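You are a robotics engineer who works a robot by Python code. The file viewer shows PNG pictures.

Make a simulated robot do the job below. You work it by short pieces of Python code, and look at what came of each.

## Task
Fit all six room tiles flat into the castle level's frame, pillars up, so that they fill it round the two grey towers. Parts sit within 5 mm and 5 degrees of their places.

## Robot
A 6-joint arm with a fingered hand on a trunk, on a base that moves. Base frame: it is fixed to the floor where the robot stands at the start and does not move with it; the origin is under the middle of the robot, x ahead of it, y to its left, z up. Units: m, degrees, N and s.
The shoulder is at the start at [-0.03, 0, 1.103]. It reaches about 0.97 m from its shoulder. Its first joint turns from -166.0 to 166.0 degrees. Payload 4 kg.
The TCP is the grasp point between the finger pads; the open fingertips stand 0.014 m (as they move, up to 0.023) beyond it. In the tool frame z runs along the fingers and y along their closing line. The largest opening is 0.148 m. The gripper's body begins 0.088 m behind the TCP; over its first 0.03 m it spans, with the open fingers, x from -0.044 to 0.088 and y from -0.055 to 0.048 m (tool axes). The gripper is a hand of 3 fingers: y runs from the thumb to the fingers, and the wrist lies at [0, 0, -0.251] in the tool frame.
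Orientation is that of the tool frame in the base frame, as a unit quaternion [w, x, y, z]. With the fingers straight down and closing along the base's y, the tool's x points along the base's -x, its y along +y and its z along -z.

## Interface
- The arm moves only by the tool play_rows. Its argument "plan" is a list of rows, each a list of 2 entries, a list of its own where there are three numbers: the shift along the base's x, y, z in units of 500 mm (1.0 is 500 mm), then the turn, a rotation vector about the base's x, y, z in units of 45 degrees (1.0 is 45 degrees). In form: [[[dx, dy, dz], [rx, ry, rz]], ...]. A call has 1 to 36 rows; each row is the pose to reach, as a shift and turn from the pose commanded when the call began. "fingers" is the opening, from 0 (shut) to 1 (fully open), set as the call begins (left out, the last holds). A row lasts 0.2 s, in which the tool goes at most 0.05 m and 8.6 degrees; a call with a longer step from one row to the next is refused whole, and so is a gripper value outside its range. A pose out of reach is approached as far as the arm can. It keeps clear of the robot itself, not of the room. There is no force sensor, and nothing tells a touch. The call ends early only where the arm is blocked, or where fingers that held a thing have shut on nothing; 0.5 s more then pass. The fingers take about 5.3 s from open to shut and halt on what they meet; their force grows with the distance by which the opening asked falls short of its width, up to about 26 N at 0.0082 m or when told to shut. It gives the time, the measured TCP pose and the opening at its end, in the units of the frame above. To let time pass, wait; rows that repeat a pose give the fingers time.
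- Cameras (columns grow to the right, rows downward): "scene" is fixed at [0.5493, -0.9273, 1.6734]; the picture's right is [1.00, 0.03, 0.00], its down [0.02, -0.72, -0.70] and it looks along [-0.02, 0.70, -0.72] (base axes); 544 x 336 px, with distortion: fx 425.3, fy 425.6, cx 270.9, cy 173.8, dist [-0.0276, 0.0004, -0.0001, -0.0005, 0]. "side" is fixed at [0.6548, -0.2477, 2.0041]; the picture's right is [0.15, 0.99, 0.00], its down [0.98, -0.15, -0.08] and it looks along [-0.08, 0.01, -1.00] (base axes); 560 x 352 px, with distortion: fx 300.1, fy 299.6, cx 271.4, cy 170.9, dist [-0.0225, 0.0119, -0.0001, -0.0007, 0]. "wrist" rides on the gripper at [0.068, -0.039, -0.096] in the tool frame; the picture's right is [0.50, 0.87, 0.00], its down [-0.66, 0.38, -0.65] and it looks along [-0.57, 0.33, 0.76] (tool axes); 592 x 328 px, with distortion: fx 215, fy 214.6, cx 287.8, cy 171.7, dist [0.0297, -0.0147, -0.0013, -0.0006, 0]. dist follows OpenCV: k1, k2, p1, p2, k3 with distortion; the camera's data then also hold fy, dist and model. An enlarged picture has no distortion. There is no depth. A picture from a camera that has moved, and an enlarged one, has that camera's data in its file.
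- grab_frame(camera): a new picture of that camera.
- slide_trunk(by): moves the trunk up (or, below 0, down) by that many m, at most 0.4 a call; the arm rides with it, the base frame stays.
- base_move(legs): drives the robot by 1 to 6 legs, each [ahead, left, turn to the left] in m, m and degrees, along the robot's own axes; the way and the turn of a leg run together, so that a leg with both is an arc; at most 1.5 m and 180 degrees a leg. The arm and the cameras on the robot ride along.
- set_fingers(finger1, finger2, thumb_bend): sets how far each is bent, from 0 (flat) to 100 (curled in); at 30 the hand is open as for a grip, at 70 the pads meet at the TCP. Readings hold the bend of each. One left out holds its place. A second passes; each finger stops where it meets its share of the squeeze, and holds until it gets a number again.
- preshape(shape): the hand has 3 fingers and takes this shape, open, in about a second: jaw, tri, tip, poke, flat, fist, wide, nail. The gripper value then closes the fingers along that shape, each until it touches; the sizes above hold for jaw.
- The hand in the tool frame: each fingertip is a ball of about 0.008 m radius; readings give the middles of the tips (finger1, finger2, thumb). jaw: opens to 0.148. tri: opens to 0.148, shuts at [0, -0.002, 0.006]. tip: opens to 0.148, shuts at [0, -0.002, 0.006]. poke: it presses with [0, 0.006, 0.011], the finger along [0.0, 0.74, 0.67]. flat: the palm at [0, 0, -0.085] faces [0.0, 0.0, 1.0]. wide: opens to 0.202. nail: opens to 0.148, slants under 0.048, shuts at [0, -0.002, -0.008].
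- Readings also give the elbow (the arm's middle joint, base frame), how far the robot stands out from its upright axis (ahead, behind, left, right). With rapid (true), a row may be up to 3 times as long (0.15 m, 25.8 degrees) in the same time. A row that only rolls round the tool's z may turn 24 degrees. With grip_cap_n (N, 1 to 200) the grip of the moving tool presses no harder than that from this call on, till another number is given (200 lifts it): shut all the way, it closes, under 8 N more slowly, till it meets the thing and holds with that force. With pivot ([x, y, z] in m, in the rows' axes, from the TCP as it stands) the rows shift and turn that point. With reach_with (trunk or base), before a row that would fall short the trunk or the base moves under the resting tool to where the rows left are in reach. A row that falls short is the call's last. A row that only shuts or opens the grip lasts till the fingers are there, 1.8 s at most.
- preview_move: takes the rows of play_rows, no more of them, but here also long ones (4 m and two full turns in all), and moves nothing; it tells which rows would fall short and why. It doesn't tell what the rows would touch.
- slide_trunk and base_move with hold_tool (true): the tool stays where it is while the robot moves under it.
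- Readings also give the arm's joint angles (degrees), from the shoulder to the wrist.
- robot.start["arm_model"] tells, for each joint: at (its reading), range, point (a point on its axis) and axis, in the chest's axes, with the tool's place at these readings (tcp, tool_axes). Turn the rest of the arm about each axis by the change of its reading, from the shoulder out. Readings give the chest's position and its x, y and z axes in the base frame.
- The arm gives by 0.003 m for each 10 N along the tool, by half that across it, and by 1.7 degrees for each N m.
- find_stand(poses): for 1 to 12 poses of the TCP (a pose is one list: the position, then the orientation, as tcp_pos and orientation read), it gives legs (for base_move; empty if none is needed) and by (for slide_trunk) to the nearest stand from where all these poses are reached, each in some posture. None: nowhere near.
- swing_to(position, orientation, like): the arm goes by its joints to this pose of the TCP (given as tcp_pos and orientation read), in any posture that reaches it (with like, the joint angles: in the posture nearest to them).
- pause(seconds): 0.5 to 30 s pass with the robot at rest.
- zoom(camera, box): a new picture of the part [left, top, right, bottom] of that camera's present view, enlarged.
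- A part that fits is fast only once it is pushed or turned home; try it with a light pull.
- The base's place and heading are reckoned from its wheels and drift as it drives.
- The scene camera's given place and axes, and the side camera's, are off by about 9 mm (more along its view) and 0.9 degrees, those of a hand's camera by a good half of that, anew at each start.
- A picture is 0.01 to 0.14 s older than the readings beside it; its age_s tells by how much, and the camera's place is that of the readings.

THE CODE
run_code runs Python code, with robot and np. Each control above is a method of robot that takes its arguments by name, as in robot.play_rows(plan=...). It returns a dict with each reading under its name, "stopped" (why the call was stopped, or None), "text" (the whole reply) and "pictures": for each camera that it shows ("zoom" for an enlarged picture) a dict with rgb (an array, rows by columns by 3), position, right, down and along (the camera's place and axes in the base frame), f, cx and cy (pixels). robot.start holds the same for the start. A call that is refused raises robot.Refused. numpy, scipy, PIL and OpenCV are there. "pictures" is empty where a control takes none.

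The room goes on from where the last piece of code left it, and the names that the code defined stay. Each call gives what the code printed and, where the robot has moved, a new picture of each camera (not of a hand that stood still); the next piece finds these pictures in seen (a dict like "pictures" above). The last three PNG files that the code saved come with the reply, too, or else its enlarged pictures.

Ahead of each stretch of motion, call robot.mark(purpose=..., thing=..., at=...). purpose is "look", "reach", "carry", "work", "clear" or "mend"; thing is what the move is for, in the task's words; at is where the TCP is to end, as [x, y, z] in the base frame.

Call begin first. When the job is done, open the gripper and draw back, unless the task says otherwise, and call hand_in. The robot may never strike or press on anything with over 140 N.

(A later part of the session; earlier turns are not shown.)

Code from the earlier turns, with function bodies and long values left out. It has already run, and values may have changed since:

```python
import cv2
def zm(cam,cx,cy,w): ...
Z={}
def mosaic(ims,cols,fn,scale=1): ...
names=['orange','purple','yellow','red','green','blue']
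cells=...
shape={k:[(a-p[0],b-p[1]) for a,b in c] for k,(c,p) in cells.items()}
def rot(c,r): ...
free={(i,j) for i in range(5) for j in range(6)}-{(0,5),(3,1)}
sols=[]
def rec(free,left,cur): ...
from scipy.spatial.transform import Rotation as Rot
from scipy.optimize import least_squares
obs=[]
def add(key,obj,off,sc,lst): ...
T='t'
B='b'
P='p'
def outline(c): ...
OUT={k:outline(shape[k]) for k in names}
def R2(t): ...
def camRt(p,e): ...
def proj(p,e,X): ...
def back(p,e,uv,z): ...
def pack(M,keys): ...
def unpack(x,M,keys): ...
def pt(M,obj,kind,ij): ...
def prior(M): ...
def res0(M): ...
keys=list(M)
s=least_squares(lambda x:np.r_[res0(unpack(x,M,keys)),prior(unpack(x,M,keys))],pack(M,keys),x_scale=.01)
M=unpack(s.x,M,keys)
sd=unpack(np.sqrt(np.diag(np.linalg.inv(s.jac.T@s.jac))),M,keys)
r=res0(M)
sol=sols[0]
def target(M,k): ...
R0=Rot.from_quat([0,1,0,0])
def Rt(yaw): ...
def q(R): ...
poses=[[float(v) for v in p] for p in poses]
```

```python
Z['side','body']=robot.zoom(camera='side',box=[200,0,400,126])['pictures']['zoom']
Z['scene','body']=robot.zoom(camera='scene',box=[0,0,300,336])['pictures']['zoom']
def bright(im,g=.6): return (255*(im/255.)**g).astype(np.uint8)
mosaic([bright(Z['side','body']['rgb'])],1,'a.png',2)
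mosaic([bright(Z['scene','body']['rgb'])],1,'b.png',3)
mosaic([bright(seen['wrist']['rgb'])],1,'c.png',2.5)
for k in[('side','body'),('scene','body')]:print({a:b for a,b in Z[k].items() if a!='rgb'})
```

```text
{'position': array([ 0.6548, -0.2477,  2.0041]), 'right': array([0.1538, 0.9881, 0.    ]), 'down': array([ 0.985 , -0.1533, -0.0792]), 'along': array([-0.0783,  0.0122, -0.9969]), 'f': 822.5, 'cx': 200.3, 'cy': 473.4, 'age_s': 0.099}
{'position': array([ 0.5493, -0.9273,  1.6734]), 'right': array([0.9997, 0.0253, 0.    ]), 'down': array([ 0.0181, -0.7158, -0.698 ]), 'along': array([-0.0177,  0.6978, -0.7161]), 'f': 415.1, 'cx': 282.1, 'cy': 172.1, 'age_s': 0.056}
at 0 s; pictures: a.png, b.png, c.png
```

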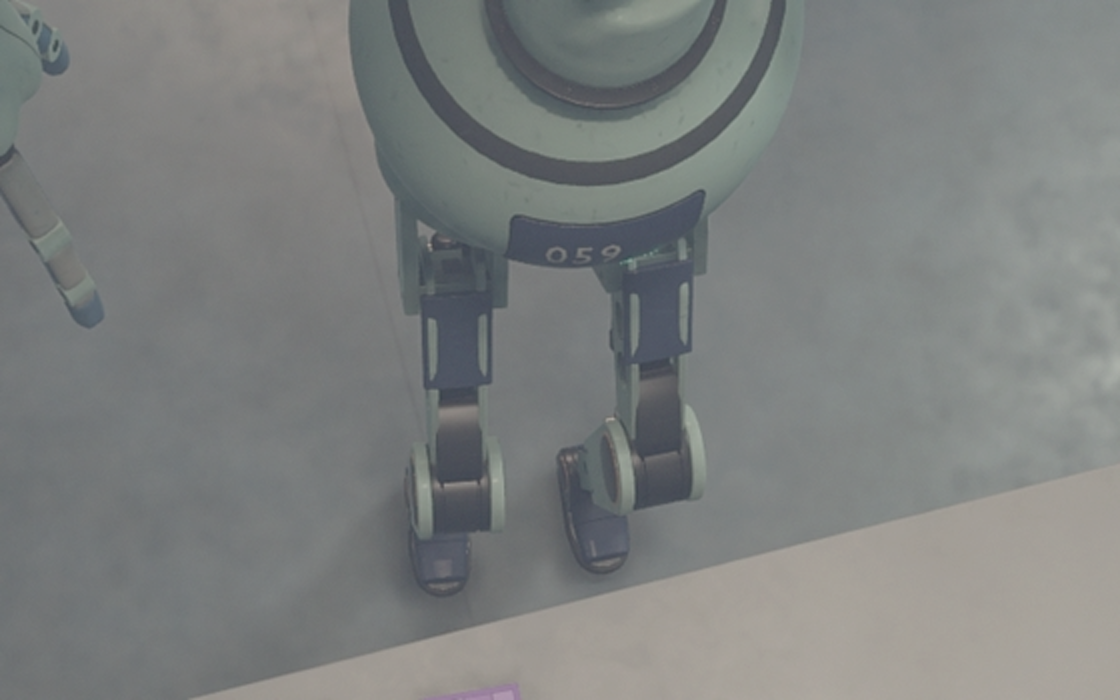

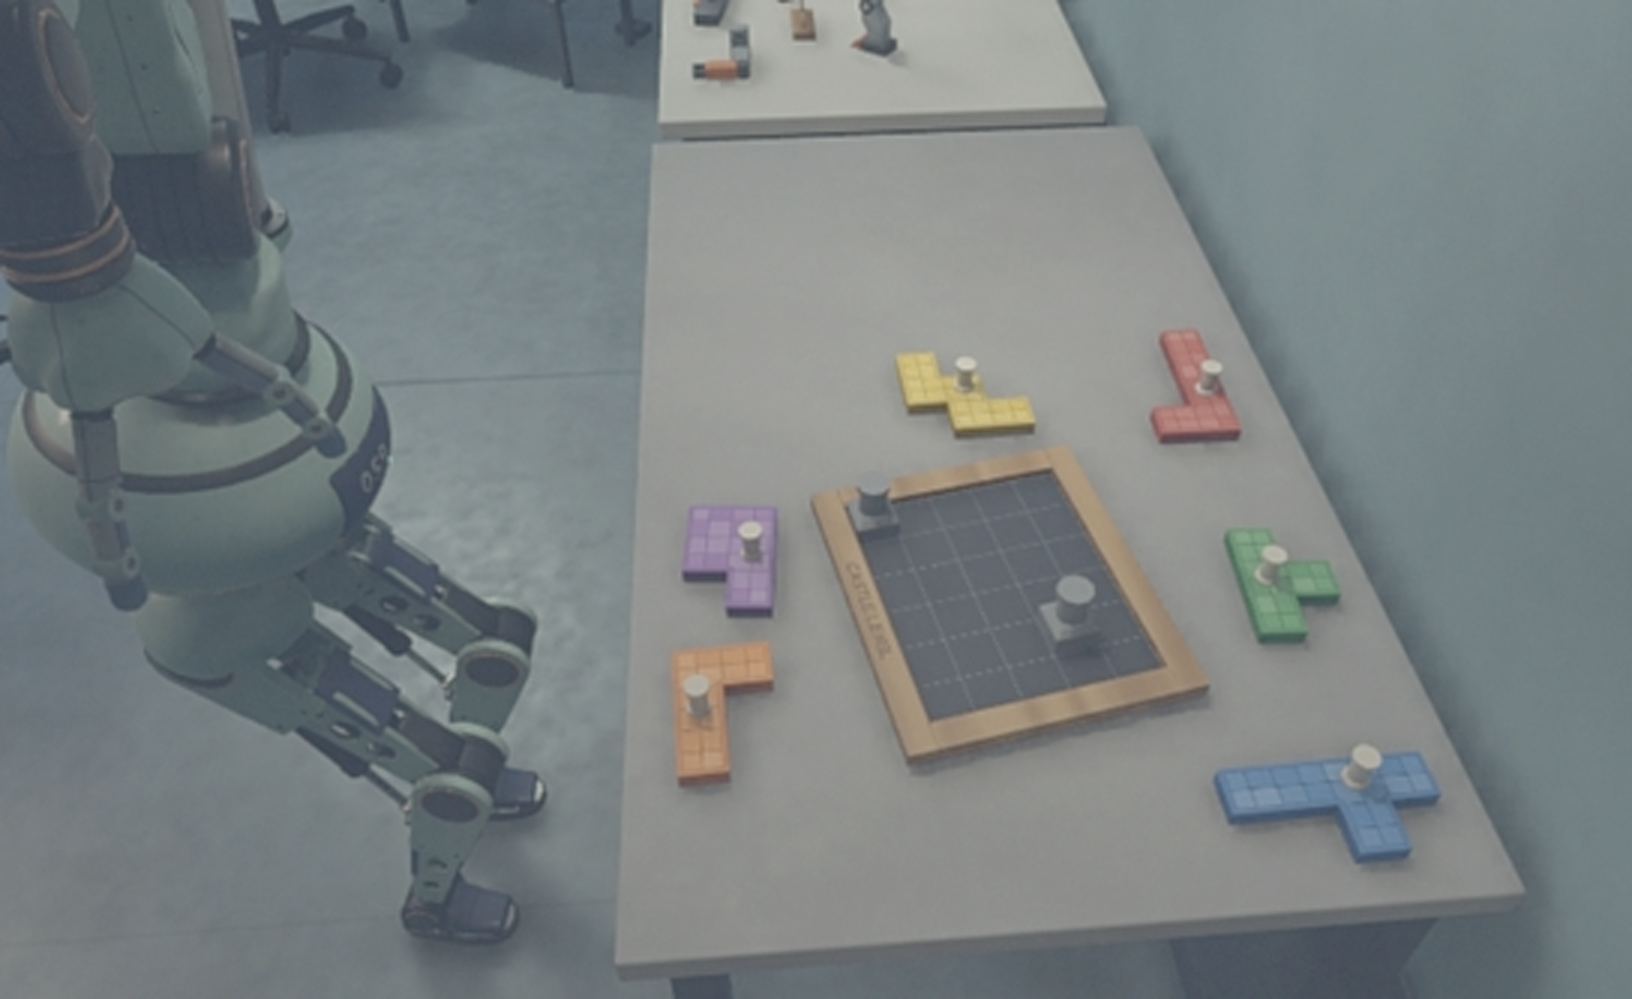

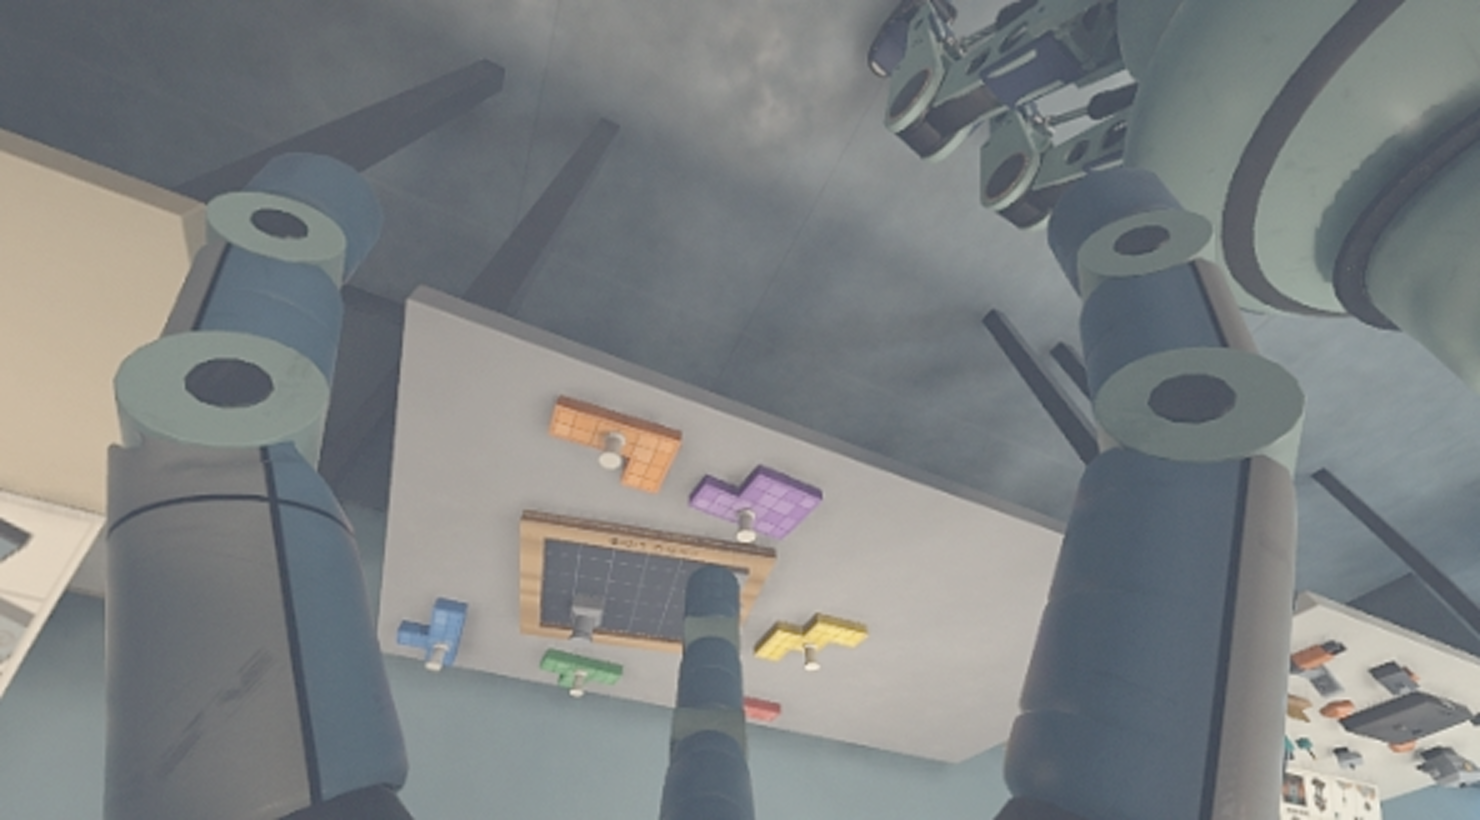

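```python
from scipy.ndimage import map_coordinates,gaussian_filter1d
M['ins']=.004
for k in names:
    if len(M[k])==3: M[k]=np.r_[M[k],0,0,0]   # x,y,yaw,dz,rx,ry
def pose(M,o):
    v=M[o]
    if o=='frame': return Rot.from_euler('z',v[2]).as_matrix(),np.array([v[0],v[1],M['zt']])
    return (Rot.from_rotvec([v[4],v[5],0])*Rot.from_euler('z',v[2])).as_matrix(),np.array([v[0],v[1],M['zt']+M['th']+v[3]])   # origin: top face under pillar
# features: kind, ij(2), n(2), dir(2)
KIND=['tg','ti','te','tb','fg','fi','fo']
FE={}
for k in names:
    F=[];S=set(shape[k])
    for a,b in shape[k]:
        for s in(-.31,-.17,.17,.31):
            if (a,b)!=(0,0):
                F.append((0,a,b+s,0,0,0,1));F.append((0,a+s,b,0,0,1,0))
            for da,db in((1,0),(0,1),(-1,0),(0,-1)):
                c=(a+da*.5+abs(db)*s,b+db*.5+abs(da)*s)
                if (a+da,b+db) in S:
                    if da+db>0:F.append((0,*c,0,0,abs(db),abs(da)))
                else:
                    for kd in(1,2,3):F.append((kd,*c,-da,-db,abs(db),abs(da)))
    FE[k]=np.array(F,float)
F=[]
for s in(.2,.4,.6,.8):
    for i in range(1,5):
        for j in range(6):F.append((4,i,j+s,0,0,0,1))
    for j in range(1,6):
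        for i in range(5):F.append((4,i+s,j,0,0,1,0))
    for kd in(5,6):
        for j in range(6):F+= [(kd,0,j+s,-1,0,0,1),(kd,5,j+s,1,0,0,1)]
        for i in range(5):F+= [(kd,i+s,0,0,-1,1,0),(kd,i+s,6,0,1,1,0)]
FE['frame']=np.array(F,float)
def fpts(M,o,F):
    kd=F[:,0].astype(int)
    off=np.array([0,M['ins'],M['gap'],M['gap'],0,M['fi'],M['fw']])[kd]
    z=np.array([0,0,0,-M['th'],M['fz'],M['fh'],M['fh']])[kd]
    R,t=pose(M,o)
    return np.c_[F[:,1:3]*M['pitch']+F[:,3:5]*off[:,None],z]@R.T+t, np.c_[F[:,5:7],0*z]@R.T
def occluded(M,X,C,caps=()):
    d=C-X;d/=np.linalg.norm(d,axis=1)[:,None]
    s=np.r_[np.arange(.002,.03,.0015),np.arange(.03,.2,.003)]
    Q=X[:,None]+d[:,None]*s[None,:,None];ok=s[None]<np.linalg.norm(C-X,axis=1)[:,None];hit=np.zeros(Q.shape[:2],bool);p=M['pitch']
    for k in names:
        R,t=pose(M,k);L=(Q-t)@R
        hit|=(np.hypot(L[...,0],L[...,1])<.0125)&(L[...,2]>0)&(L[...,2]<M['ph']+.002)
        inz=(L[...,2]<0)&(L[...,2]>-M['th'])
        if inz.any():
            l=L[inz];allin=np.ones(len(l),bool)
            for sx in(-1,1):
                for sy in(-1,1):
                    ci=np.round((l[:,0]+sx*M['gap'])/p);cj=np.round((l[:,1]+sy*M['gap'])/p)
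                    allin&=np.any([(ci==a)&(cj==b) for a,b in shape[k]],0)
            hit[inz]|=allin
    R,t=pose(M,'frame');L=(Q-t)@R
    for a,b in((0,5),(3,1)):
        dx=L[...,0]-(a+.5)*p;dy=L[...,1]-(b+.5)*p
        hit|=(np.hypot(dx,dy)<.018)&(L[...,2]<.06)
        hit|=(np.maximum(abs(dx),abs(dy))<.0215)&(L[...,2]<.026)
    e=np.maximum(abs(L[...,0]-2.5*p)-2.5*p,abs(L[...,1]-3*p)-3*p)
    hit|=(e>M['fi'])&(e<M['fw'])&(L[...,2]<M['fh'])
    for a,b,r in caps:
        u=np.clip(((Q-a)@(b-a))/((b-a)@(b-a)),0,1)
        hit|=np.linalg.norm(Q-a-u[...,None]*(b-a),axis=2)<r
    return (hit&ok).any(1)
HUE=dict(orange=(11,9),purple=(140,22),yellow=(23,9),red=(1,10),green=(60,22),blue=(105,12))
def measure(M,p,e,o,rng,kinds=(0,1,4,5,6),caps=()):
    F=FE[o];F=F[np.isin(F[:,0],kinds)]
    if not len(F):return None
    X,D=fpts(M,o,F);R,C=camRt(p,e);H,W=p['rgb'].shape[:2]
    uv=proj(p,e,X);m=(((X-C)@R)[:,2]>.03)&(uv[:,0]>8)&(uv[:,0]<W-9)&(uv[:,1]>8)&(uv[:,1]<H-9)
    if m.sum()==0:return None
    F,X,D,uv=F[m],X[m],D[m],uv[m]
    m=~occluded(M,X,C,caps);F,X,D,uv=F[m],X[m],D[m],uv[m]
    if not len(F):return None
    if 'fl' not in p:
        p['fl']=p['rgb'].astype(float);p['hsv']=cv2.cvtColor(cv2.blur(p['rgb'],(3,3)),cv2.COLOR_RGB2HSV)
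    tv=proj(p,e,X+D*.0025)-uv;N=np.cross(D,[0,0,1.]);nv=proj(p,e,X+N*.001)-uv
    out=[]
    for f,u,t,nn in zip(F,uv,tv,nv):
        n=np.array([-t[1],t[0]])/np.linalg.norm(t);ppm=abs(nn@n)
        kd=int(f[0]);r=max(rng*ppm,1.5)
        if kd in(1,2): r=min(r,max(1.6*ppm,1.5))
        sg=max(.8,.3*ppm) if kd in(0,1,4) else max(.8,.1*ppm)
        s=np.arange(-r-3*sg,r+3*sg+.01,.25);a=np.linspace(-1,1,11)
        G=u+s[:,None,None]*n+a[None,:,None]*t
        if G[...,0].min()<0 or G[...,0].max()>W-1 or G[...,1].min()<0 or G[...,1].max()>H-1:continue
        pr=np.stack([map_coordinates(p['fl'][...,c],[G[...,1],G[...,0]],order=1).mean(1) for c in range(3)],1)
        if kd in(0,1,4):
            g=pr.mean(1);g=g-g.mean();v=gaussian_filter1d(g,sg*4,order=2,mode='nearest')*(sg*4)**2*(1 if kd<4 else -1);thr=1.0
        else:
            v=np.linalg.norm(gaussian_filter1d(pr,sg*4,order=1,axis=0,mode='nearest'),axis=1)*sg*4;thr=3.5
        idx=np.where(abs(s)<=r)[0];i=idx[np.argmax(v[idx])]
        if i in(idx[0],idx[-1]) or v[i]<thr:continue
        if kd in(0,1,4):
            w=int(sg*4*2.5);l,rr=abs(g[max(i-w,0)]-g[i]),abs(g[min(i+w,len(g)-1)]-g[i])
            if min(l,rr)<.25*max(l,rr):continue
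        ds=.5*(v[i-1]-v[i+1])/(v[i-1]-2*v[i]+v[i+1]);w=u+n*(s[i]+ds*.25)
        if kd<2:
            h=p['hsv'][int(round(w[1])),int(round(w[0]))];dh=abs((int(h[0])-HUE[o][0]+90)%180-90)
            if dh>HUE[o][1] or h[1]<45:continue
        out.append(np.r_[f,w,n,ppm])
    return np.array(out) if out else None
def eres(M,p,e,o,m):
    X,_=fpts(M,o,m[:,:7]);return ((proj(p,e,X)-m[:,7:9])*m[:,9:11]).sum(1)
def fit(M,views,freeidx,rngs,kinds=(0,1,4,5,6),pri=None,objs=None,quiet=False):
    # views: (pic, camkey, caps); freeidx: {key: indices or None}
    def get(M): return np.concatenate([np.atleast_1d(M[k])[slice(None) if i is None else list(i)] for k,i in freeidx.items()])
    def put(x):
        N=dict(M);n=0
        for k,i in freeidx.items():
            if np.ndim(M[k])==0:N[k]=float(x[n]);n+=1
            else:
                v=M[k].copy();i=list(range(len(v))) if i is None else list(i);v[i]=x[n:n+len(i)];n+=len(i);N[k]=v
        return N
    for rng in rngs:
        kk=[k for k in kinds if not(k in(1,2,3) and rng>2)]
        ms=[(p,c,o,m) for p,c,caps in views for o in (objs or names+['frame']) for m in [measure(M,p,M[c],o,rng,kk,caps)] if m is not None]
        def f(x):
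            N=put(x);r=np.concatenate([eres(N,p,N[c],o,m)/np.maximum(.35,.08*m[:,11]) for p,c,o,m in ms])
            k=max(1.,rng*.8);r=np.sign(r)*k*np.sqrt(np.log1p((r/k)**2))
            return np.r_[r,pri(N)] if pri else r
        s=least_squares(f,get(M),x_scale=.01,max_nfev=30);M=put(s.x)
    if not quiet:
        for o in names+['frame']:
            rr=[eres(M,p,M[c],oo,m)/m[:,11] for p,c,oo,m in ms if oo==o]
            if rr: rr=np.concatenate(rr);print(' ',o,len(rr),'med|r| mm %.3f'%np.median(abs(rr)),end=';')
        print()
    fit.ms=ms;fit.sd=np.sqrt(np.diag(np.linalg.pinv(s.jac.T@s.jac)))
    return M
def overlay(M,p,c,sc=2,caps=(),kinds=(0,2,3,4,5,6)):
    im=cv2.resize(bright(p['rgb'],.75),None,fx=sc,fy=sc,interpolation=cv2.INTER_CUBIC);R,C=camRt(p,M[c])
    for o in names+['frame']:
        F=FE[o];F=F[np.isin(F[:,0],kinds)];X,D=fpts(M,o,F);cc=(X-C)@R
        m=(cc[:,2]>.03)&(np.hypot(cc[:,0],cc[:,1])<1.7*cc[:,2]);X=X[m]
        if not len(X):continue
        X=X[~occluded(M,X,C,caps)]
        for u in (proj(p,M[c],X)+.5)*sc-.5:
            if abs(u).max()<5000:cv2.circle(im,(int(round(u[0]*16)),int(round(u[1]*16))),16,(0,255,255),-1,cv2.LINE_AA,4)
    return im
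for n,(x,y) in enumerate([(262,180),(300,175),(262,218),(300,212)]): Z['side','f%d'%n]=zm('side',x,y,93)
for n,(x,y) in enumerate([(300,178),(345,175),(310,228),(358,220)]): Z['scene','f%d'%n]=zm('scene',x,y,91)
for n,(x,y) in enumerate([(250,182),(300,200),(250,230),(200,255),(325,265)]): Z['wrist','f%d'%n]=zm('wrist',x,y,99)
views0=[(p,k[0],()) for k,p in Z.items() if k[1] not in('hand','body','a','b','frame')]
fr={k:None for k in['side','scene','wrist','pitch','gap','zt','th','fw','fi','fz','fh','ins','frame']};fr.update({k:(0,1,2) for k in names})
import time;t0=time.time()
M1=fit(M,views0,fr,[1.6,1.0],kinds=range(7),pri=prior)
for k in M1: print(k,np.round(M1[k],5))
print(time.time()-t0)
mosaic([overlay(M1,Z[k],k[0]) for k in[('scene','f0'),('scene','f3'),('wrist','f0'),('side','f2')]],2,'a.png')
```

```text
orange 529 med|r| mm 0.085;  purple 572 med|r| mm 0.093;  yellow 612 med|r| mm 0.121;  red 379 med|r| mm 0.124;  green 372 med|r| mm 0.119;  blue 486 med|r| mm 0.101;  frame 1753 med|r| mm 0.103;
side [-0.0037  0.0056 -0.0055 -0.0027  0.005  -0.0002]
scene [0.0013 0.0021 0.0076 0.0036 0.013  0.0034]
wrist [ 0.0008  0.0003 -0.0023 -0.0002 -0.004  -0.0081]
pitch 0.04068
gap 0.00081
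zt 0.84696
th 0.01625
ph 0.03054
fw 0.02519
fi 0.0003
fz 0.00913
fh 0.0177
orange [ 0.4323 -0.3476  0.1474  0.      0.      0.    ]
purple [ 0.4626 -0.1818  0.0152  0.      0.      0.    ]
yellow [0.6608 0.0509 0.1322 0.     0.     0.    ]
red [0.904  0.051  0.0914 0.     0.     0.    ]
green [ 0.909  -0.2012  0.046   0.      0.      0.    ]
blue [ 0.9307 -0.4029  0.1251  0.      0.      0.    ]
frame [ 0.6124 -0.3586  0.2901]
ins 0.0049
6.761831760406494
at 0 s; pictures: none, as the robot has not moved
```

View /workdir/runs/start0/a.png

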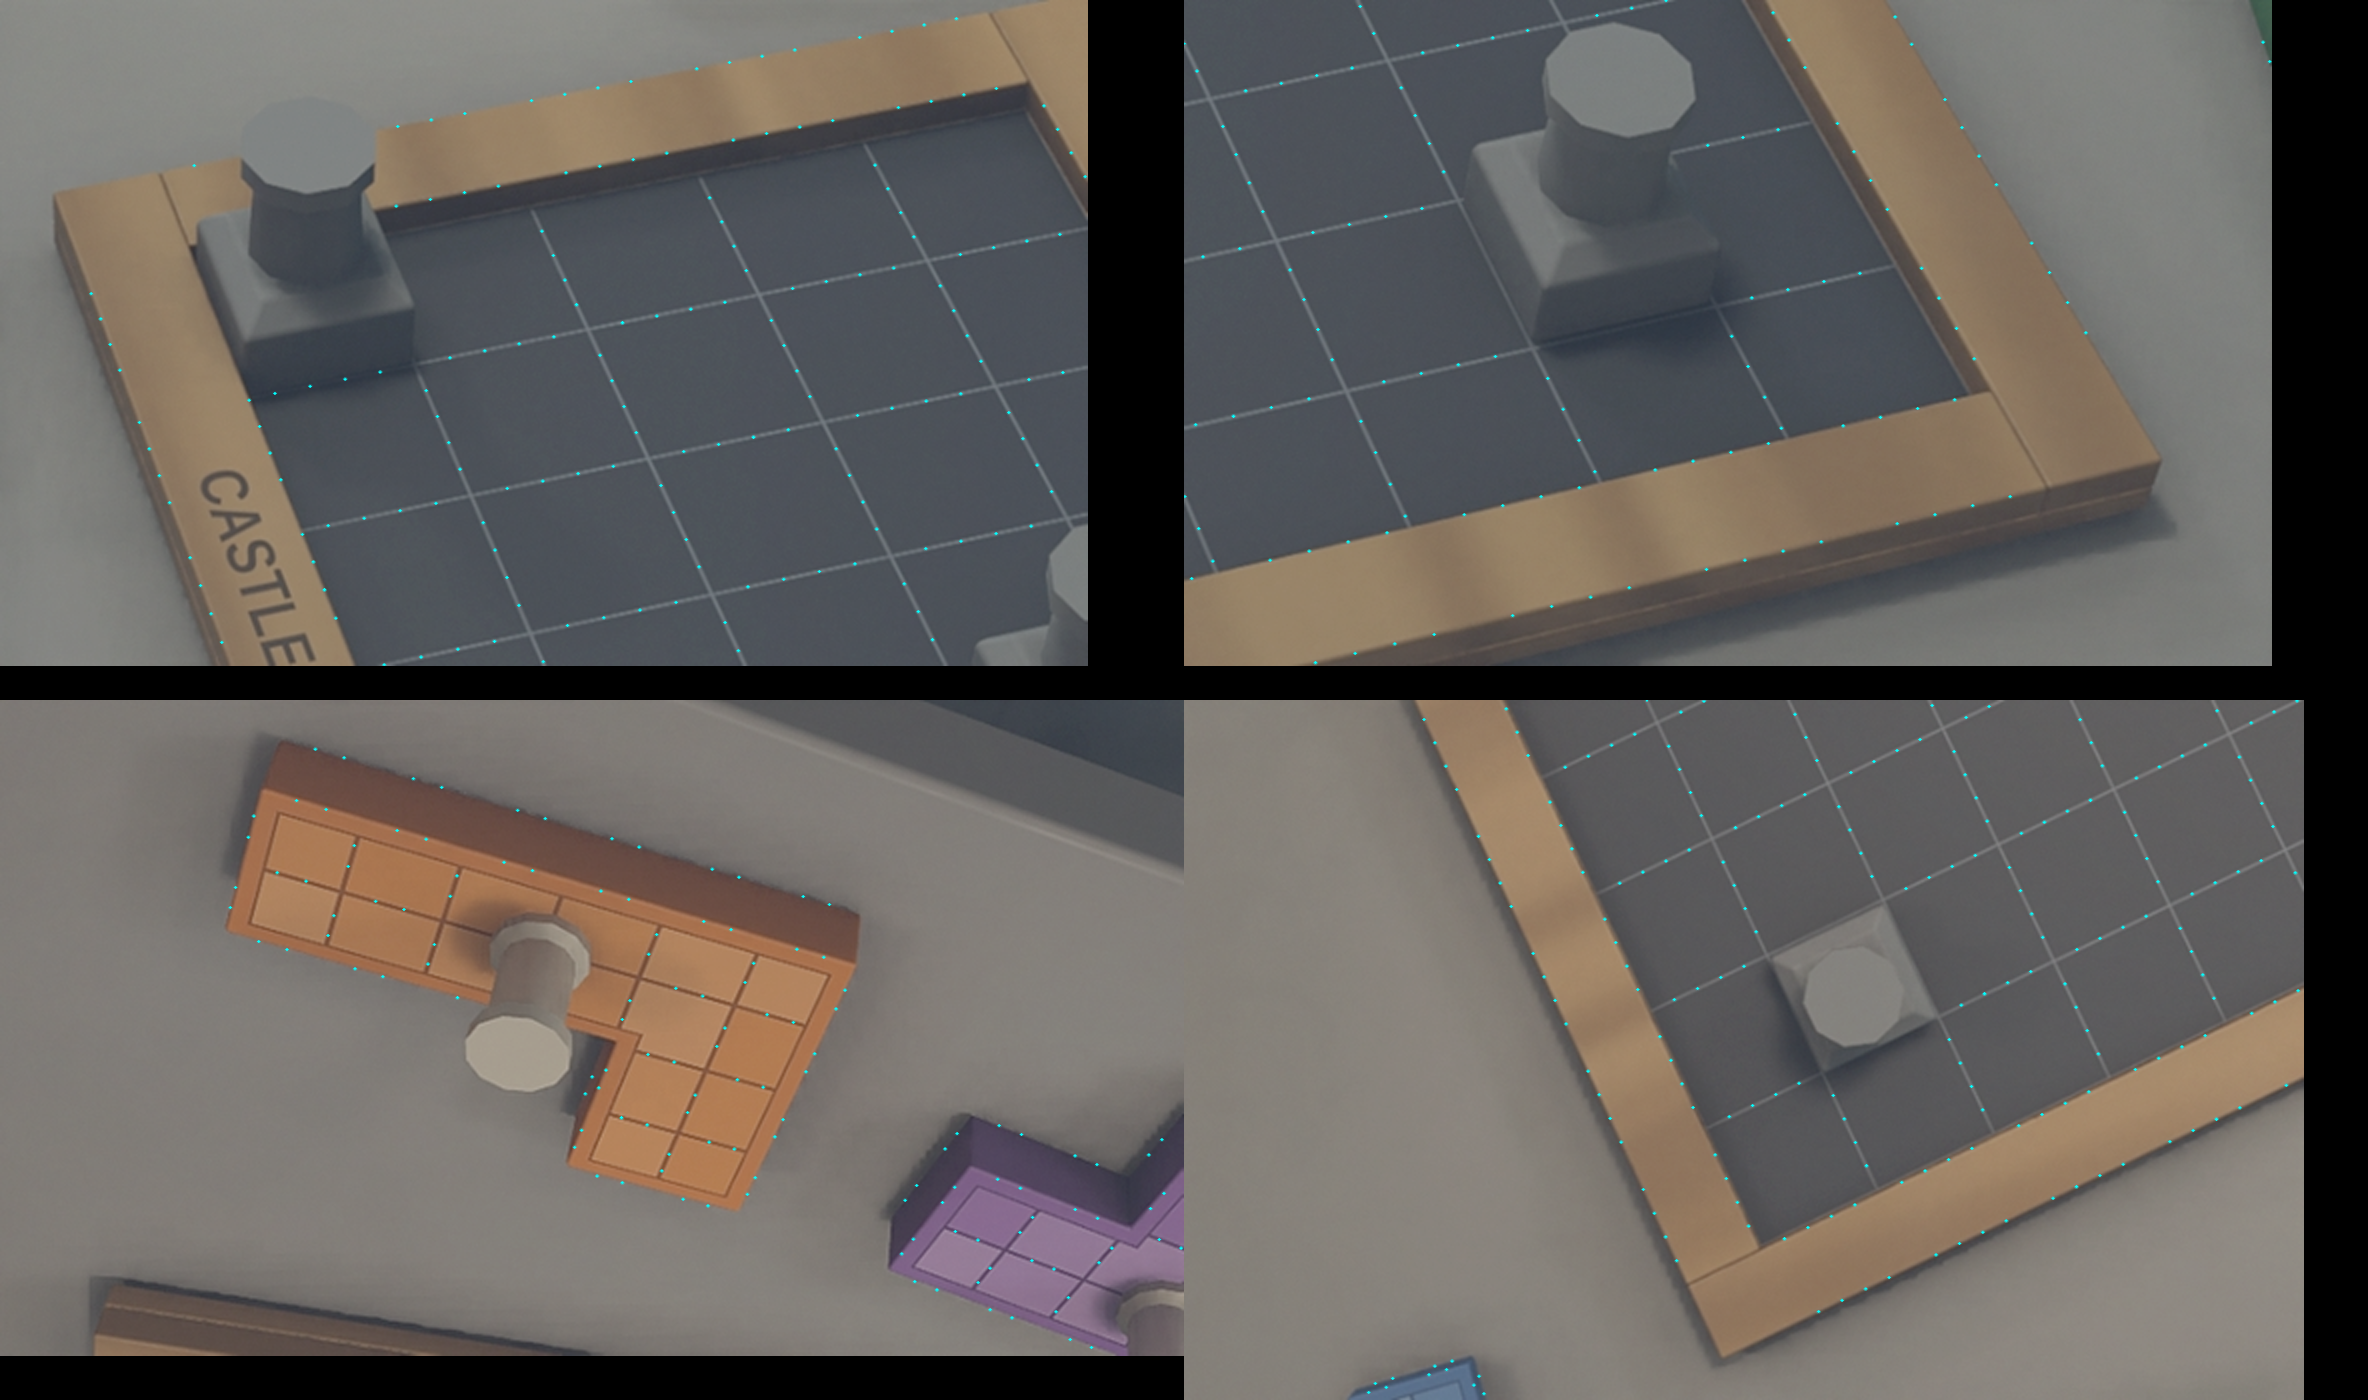

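```python
M=M1
def toolRt(r):
    w,x,y,z=r['orientation'];return Rot.from_quat([x,y,z,w]).as_matrix(),np.array(r['tcp_pos'])
def tipsW(r):
    R,t=toolRt(r);return np.array(r['fingertips'])@R.T+t
def sphere_sil(p,e,c,r,n=40):
    R,C=camRt(p,e);d=c-C;L=np.linalg.norm(d);d/=L;a=np.cross(d,[.3,.2,1]);a/=np.linalg.norm(a);b=np.cross(d,a)
    th=np.linspace(0,2*np.pi,n,endpoint=False);rr=r*np.sqrt(1-(r/L)**2)
    return proj(p,e,c-d*r*r/L+rr*(np.outer(np.cos(th),a)+np.outer(np.sin(th),b)))
def dots(im,uv,sc,col):
    for u in (np.atleast_2d(uv)+.5)*sc-.5:
        if abs(u).max()<5000:cv2.circle(im,(int(round(u[0]*16)),int(round(u[1]*16))),16,col,-1,cv2.LINE_AA,4)
    return im
tw=tipsW(robot.start);ims=[];TIP0=[]
for t in tw:
    u=proj(seen['wrist'],M['wrist'],t)[0];p=zm('wrist',u[0],u[1],170);TIP0.append(p)
    im=bright(p['rgb']).copy();dots(im,sphere_sil(p,M['wrist'],t,.008),1,(0,255,255));dots(im,sphere_sil(p,np.zeros(6),t,.008),1,(255,0,0));ims.append(im)
for cam in('side','scene'):
  for t in tw:
    u=proj(seen[cam],M[cam],t)[0];p=zm(cam,max(u[0],47),max(u[1],30),93);TIP0.append(p)
    im=bright(p['rgb']).copy();dots(im,sphere_sil(p,M[cam],t,.008),1,(0,255,255));ims.append(im)
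mosaic(ims,3,'tips.png')
```

```text
at 0 s; pictures: tips.png
```

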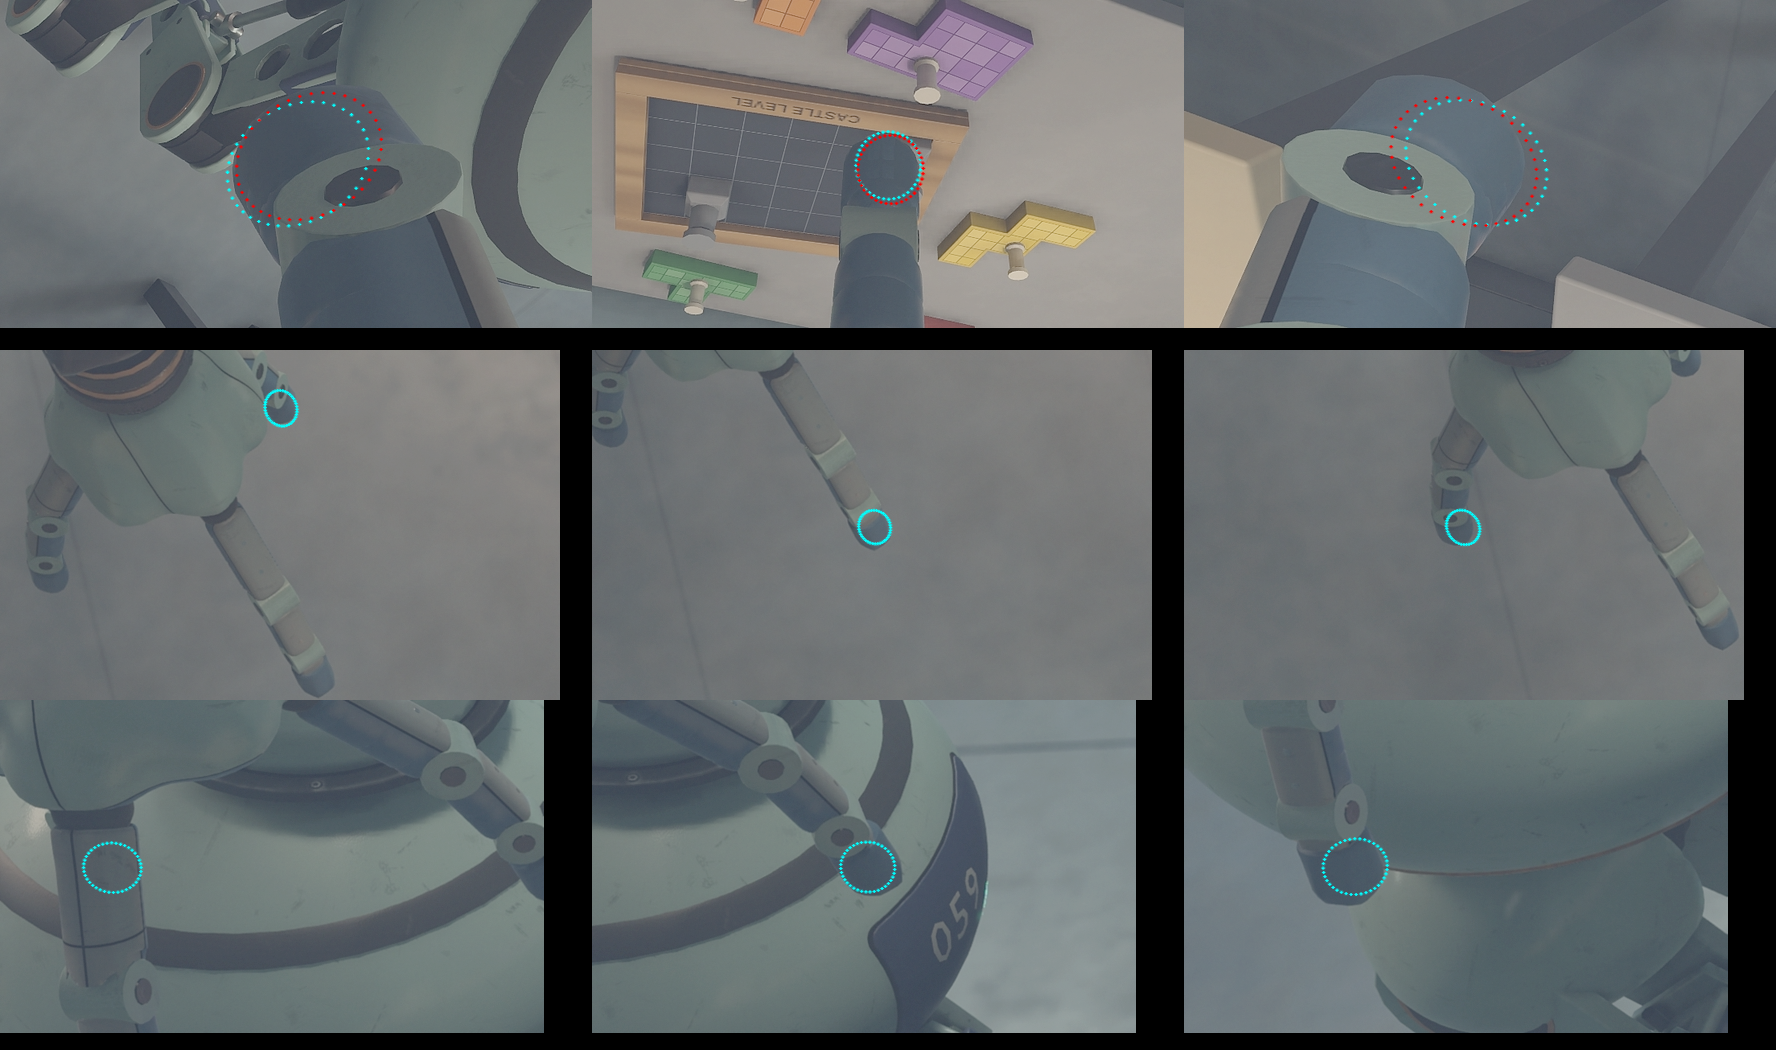

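```python
def show(r): print(r['stopped'],{k:r[k] for k in['time','tcp_pos','orientation','grip_width','bend','fingertips','joint angles','robot x, y, heading','chest position','trunk travel left (down, up)'] if k in r})
robot.mark(purpose='reach',thing='orange room tile',at=[0.432,-0.347,0.89])
r=robot.base_move(legs=[[0.14,-0.21,0]]);print(r['text'])
```

```text
time: 2.6
tcp_pos: [0.2943, -0.6047, 1.1478]
orientation: [0.0, 0.0, 1.0, 0.001]
grip_width: 0.1475
shape: jaw
bend: [30.0, 30.0, 30.0]
fingertips: [[0.071, 0.0415, 0.0057], [-0.071, 0.0411, 0.005], [0.0005, -0.0817, 0.0052]]
joint angles: [70.9, 5.1, 0.0, 99.4, 8.6, 72.8, -163.3]
elbow: [0.1902, -0.2776, 1.4644]
trunk travel left (down, up): [-0.254, 0.063]
robot x, y, heading: [0.143, -0.2098, -0.1]
stands out: [0.26, 0.291, 0.36, 0.483]
chest position: [0.0815, -0.2124, 1.1069]
chest axes: [[0.9886, -0.0002, -0.1507], [0.0002, 1.0, -0.0001], [0.1507, 0.0001, 0.9886]]
at 3 s; pictures: scene, wrist, side
```

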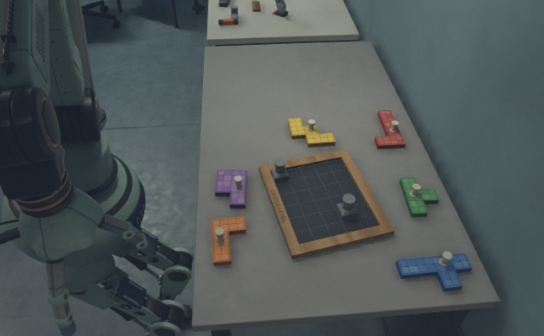

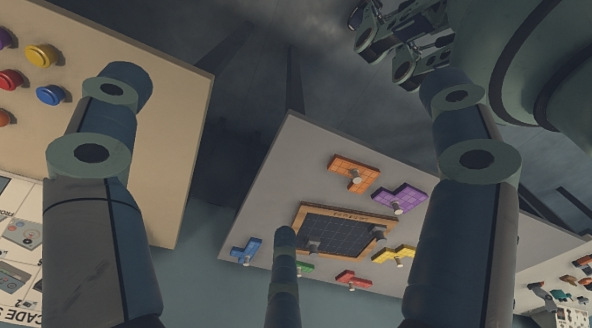

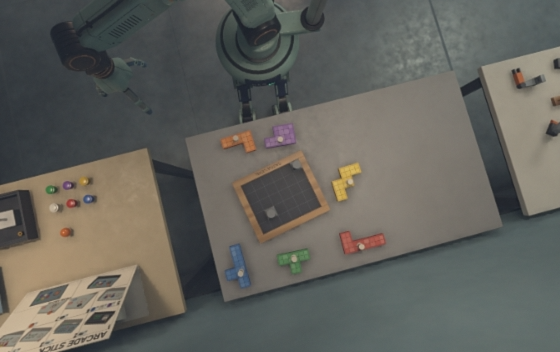

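```python
VW=[]
Rn=np.array([[.5,.8660254,0],[-.6551,.3782,-.654],[-.5664,.327,.7565]]).T
U,_,V=np.linalg.svd(Rn);Rn=U@V;tn=np.array([.068,-.039,-.096])
def T4(R,t): T=np.eye(4);T[:3,:3]=R;T[:3,3]=t;return T
def E4(e): return T4(Rot.from_rotvec(e[3:]).as_matrix(),e[:3])
def e_of(T): return np.r_[T[:3,3],Rot.from_matrix(T[:3,:3]).as_rotvec()]
inv=np.linalg.inv
HE=T4(Rn,tn)
VW.append(dict(name='start',stand=0,tool=T4(*toolRt(robot.start)),cam=T4(*camRt(Z['wrist','a'],M['wrist'])),views=[v for v in views0 if v[1]=='wrist'],key='wrist'))
pics=[zm('wrist',x,y,99) for x,y in[(355,172),(400,200),(325,225),(365,240),(250,250),(350,275),(400,255)]]
M['w1']=M['wrist'].copy()
vs=[(p,'w1',()) for p in pics]
mosaic([overlay(M,p,'w1',1) for p in pics],3,'w1.png')
p=zm('side',300,30,110);mosaic([bright(p['rgb'])],1,'left.png',2)
print(inv(T4(*toolRt(r)))@T4(*camRt(pics[0],np.zeros(6))))
```

```text
Traceback (most recent call last):
  File "code10", line 14, in <module>
    p=zm('side',300,30,110);mosaic([bright(p['rgb'])],1,'left.png',2)
  File "code2", line 5, in zm
    return robot.zoom(camera=cam,box=[int(round(cx-w/2)),int(round(cy-h/2)),int(round(cx+w/2)),int(round(cy+h/2))])['pictures']['zoom']
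           ~~~~~~~~~~^^^^^^^^^^^^^^^^^^^^^^^^^^^^^^^^^^^^^^^^^^^^^^^^^^^^^^^^^^^^^^^^^^^^^^^^^^^^^^^^^^^^^^^^^^^^^^
Refused: -5 is not a number from 0 to 352
at 3 s; pictures: w1.png
```

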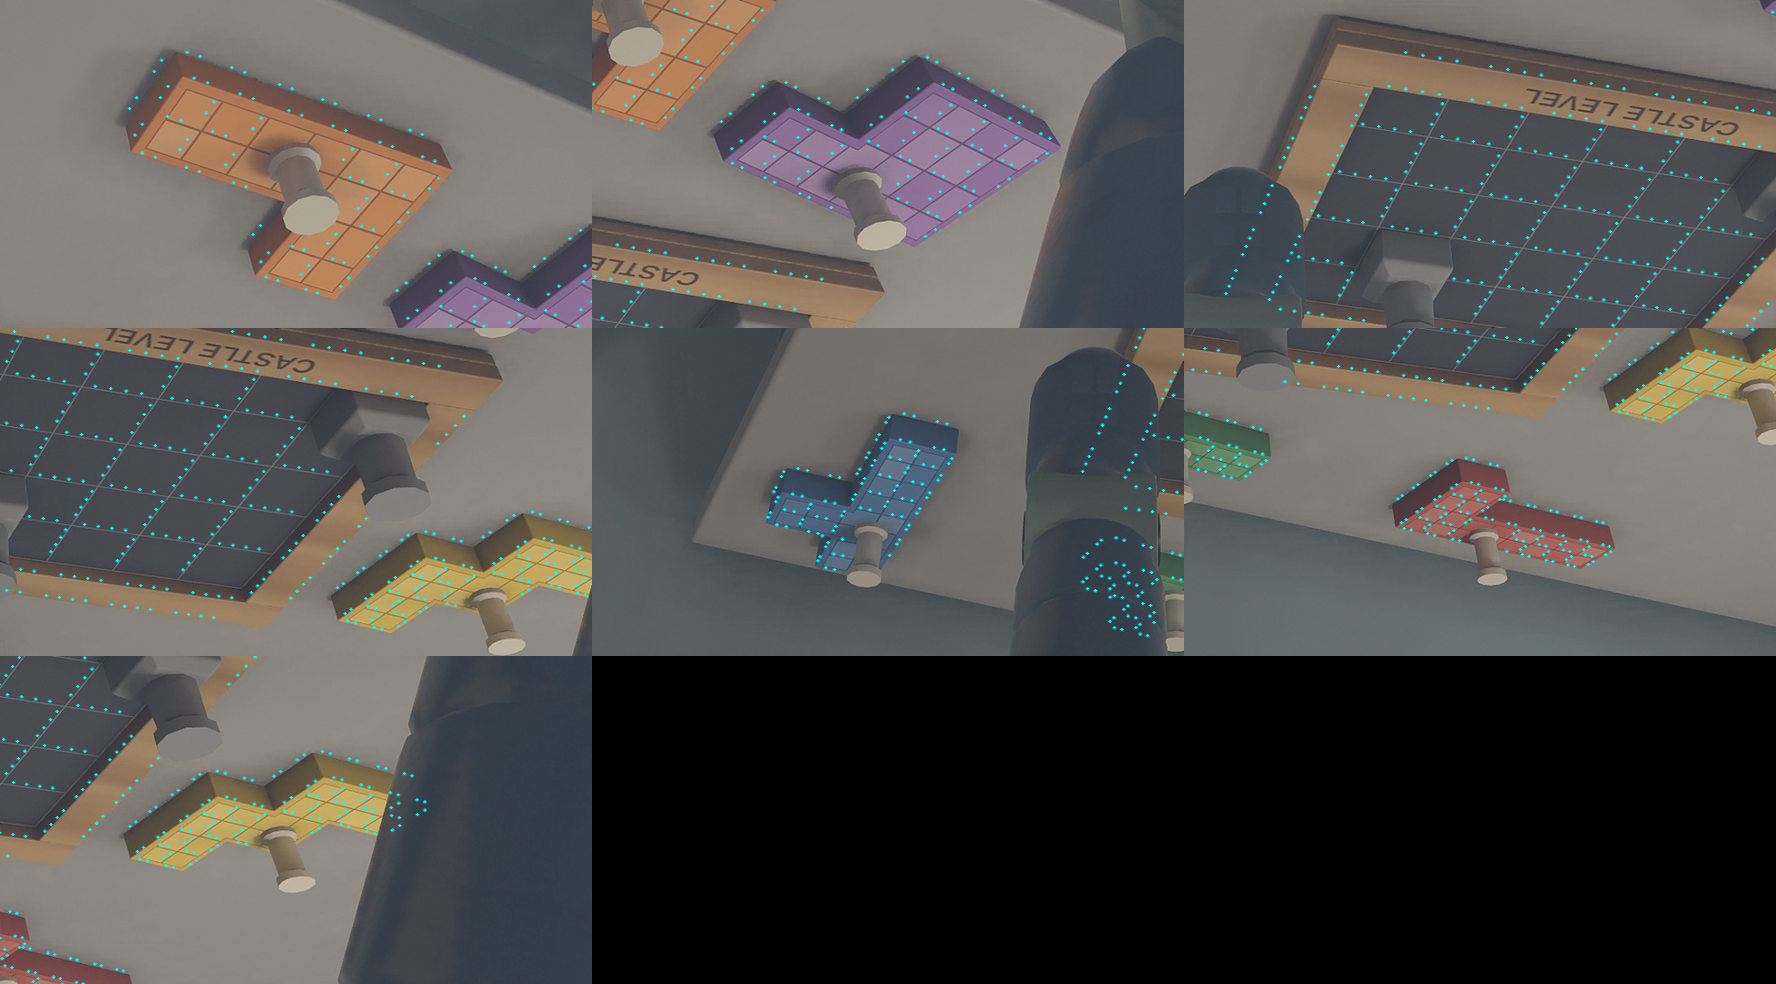

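```python
SZ={'side':(560,352),'scene':(544,336),'wrist':(592,328)}
def zm(cam,cx,cy,w):
    W,H=SZ[cam];h=int(round(w*H/W));l=int(np.clip(round(cx-w/2),0,W-w));t=int(np.clip(round(cy-h/2),0,H-h))
    return robot.zoom(camera=cam,box=[l,t,l+int(w),t+h])['pictures']['zoom']
p=zm('side',290,30,130);mosaic([bright(p['rgb'])],1,'left.png',2);Z['side','body2']=p
print(inv(T4(*toolRt(r)))@T4(*camRt(pics[0],np.zeros(6))));print(HE)
M=fit(M,vs,{'w1':None},[6,3,1.2],kinds=(0,1,4))
VW.append(dict(name='standA',stand=1,tool=T4(*toolRt(r)),cam=T4(*camRt(pics[0],M['w1'])),views=vs,key='w1'))
for v in VW: print(e_of(inv(HE)@inv(v['tool'])@v['cam']), (v['cam']@inv(HE))[:3,3]-v['tool'][:3,3])
def path(wps,vmax=.04,wmax=8.,acc=.014,end=.35):
    """wps: list of (dx,dy,dz,dyaw[,rx,ry]); corners rounded; returns rows"""
    W=np.array([[0]*6]+[list(w)+[0]*(6-len(w)) for w in wps],float)
    pts=[W[0]]
    sc=np.array([1,1,1]+[vmax/wmax]*3)
    for i in range(1,len(W)-1):
        a,b,c=W[i-1:i+2];la,lc=np.linalg.norm((a-b)[:3]),np.linalg.norm((c-b)[:3]);d=min(.03,.45*la,.45*lc)
        p0=b+(a-b)*d/max(la,1e-9);p1=b+(c-b)*d/max(lc,1e-9)
        pts+=[(1-t)**2*p0+2*t*(1-t)*b+t*t*p1 for t in np.linspace(0,1,9)]
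    pts=np.array(pts+[W[-1]]);dd=np.diff(pts,axis=0)*sc
    S=np.r_[0,np.cumsum(np.maximum(np.linalg.norm(dd[:,:3],axis=1),np.linalg.norm(dd[:,3:],axis=1)))];L=S[-1]
    for n in range(1,200):
        k=np.arange(n);st=np.minimum(vmax,np.minimum(acc*(k+.5),acc*(n-1-k+end)))
        if st.sum()>=L:break
    s=np.cumsum(st)*L/st.sum();Q=np.stack([np.interp(s,S,pts[:,c]) for c in range(6)],1)
    return [[[float(v) for v in x[:3]/.5],[float(x[4]/45),float(x[5]/45),float(x[3]/45)]] for x in Q]
def yawof(R): return np.degrees(np.arctan2(-R[0,1],R[1,1]))
cur=np.array(r['tcp_pos']);goal=np.array([M['orange'][0],M['orange'][1],.94])
pl=path([(*(goal+[0,0,.04]-cur),0),(*(goal-cur),0)]);print(len(pl));print(robot.preview_move(plan=pl)['text'])
```

```text
[[ 0.4997 -0.6553 -0.5665  0.0686]
 [ 0.8662  0.38    0.3244 -0.0376]
 [ 0.0027 -0.6528  0.7575 -0.098 ]
 [ 0.      0.      0.      1.    ]]
[[ 0.5    -0.6551 -0.5664  0.068 ]
 [ 0.866   0.3782  0.327  -0.039 ]
 [-0.     -0.654   0.7565 -0.096 ]
 [ 0.      0.      0.      1.    ]]
  orange 97 med|r| mm 0.079;  purple 97 med|r| mm 0.083;  yellow 206 med|r| mm 0.122;  red 91 med|r| mm 0.351;  green 22 med|r| mm 0.100;  blue 78 med|r| mm 0.073;  frame 342 med|r| mm 0.137;
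[ 0.0008  0.0017 -0.0029  0.0008 -0.0046 -0.0103] [-0.0007 -0.0002  0.0032]
[-0.0005 -0.0002 -0.0031  0.0004 -0.0038 -0.0119] [-0.0014 -0.0019  0.0022]
13
every row is in reach
fingertips at the last pose, as now bent (base frame): [[0.361, -0.306, 0.934], [0.503, -0.307, 0.934], [0.432, -0.429, 0.934]]
at 3 s; pictures: scene, wrist, side, left.png
```

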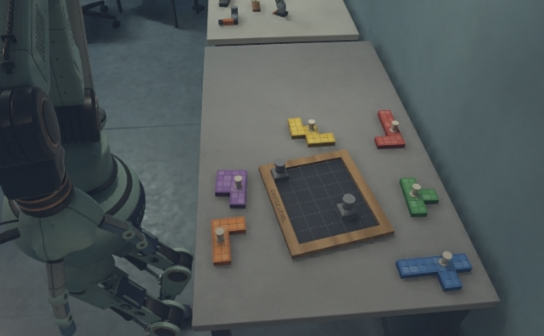

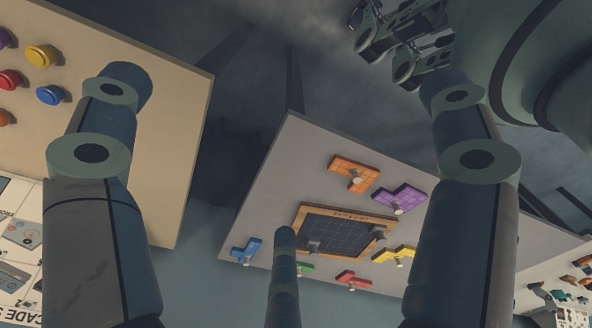

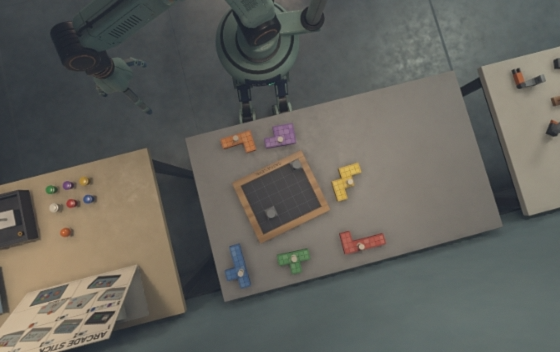

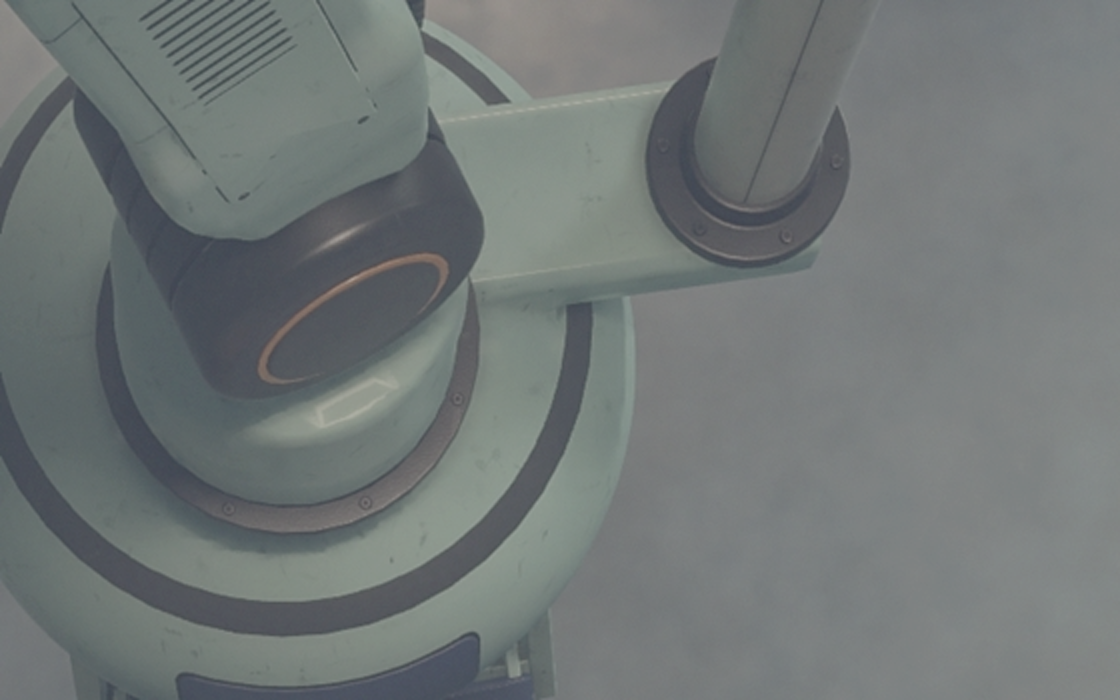

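```python
CMD=np.r_[r['tcp_pos'],0.]
LOG=[]
def go(wps,fingers=None,cap=None,**kw):
    """absolute waypoints (x,y,z,yaw) in commanded coordinates"""
    global CMD,r
    pl=path([np.array(w,float)-CMD for w in wps],**kw);a=dict(plan=pl)
    if fingers is not None:a['fingers']=fingers
    if cap is not None:a['grip_cap_n']=cap
    r=robot.play_rows(**a);CMD=np.array(wps[-1],float);LOG.append((CMD.copy(),r))
    print(len(pl),'rows; cmd',CMD,'yaw read %.2f'%yawof(toolRt(r)[0]));show(r);return r
g=np.array([M['orange'][0]+.0005,M['orange'][1]+.001,.935,0])
robot.mark(purpose='reach',thing='orange room tile',at=[float(g[0]),float(g[1]),0.888])
go([g+[0,0,.04,0],g],fingers=.32,vmax=.03,acc=.01);
```

```text
16 rows; cmd [ 0.4328 -0.3466  0.935   0.    ] yaw read -0.00
None {'time': 6.3, 'tcp_pos': [0.4336, -0.3455, 0.9347], 'orientation': [0.0, 0.0, 1.0, 0.001], 'grip_width': 0.0461, 'bend': [57.0, 57.0, 58.0], 'fingertips': [[0.0273, 0.0159, 0.0055], [-0.027, 0.0163, 0.0059], [-0.0005, -0.0321, 0.0058]], 'joint angles': [23.6, 6.3, 0.0, 133.0, 6.4, 32.9, -118.8], 'robot x, y, heading': [0.1432, -0.2101, -0.1], 'chest position': [0.0827, -0.2118, 1.1062], 'trunk travel left (down, up)': [-0.254, 0.063]}
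at 6 s; pictures: scene, wrist, side
```

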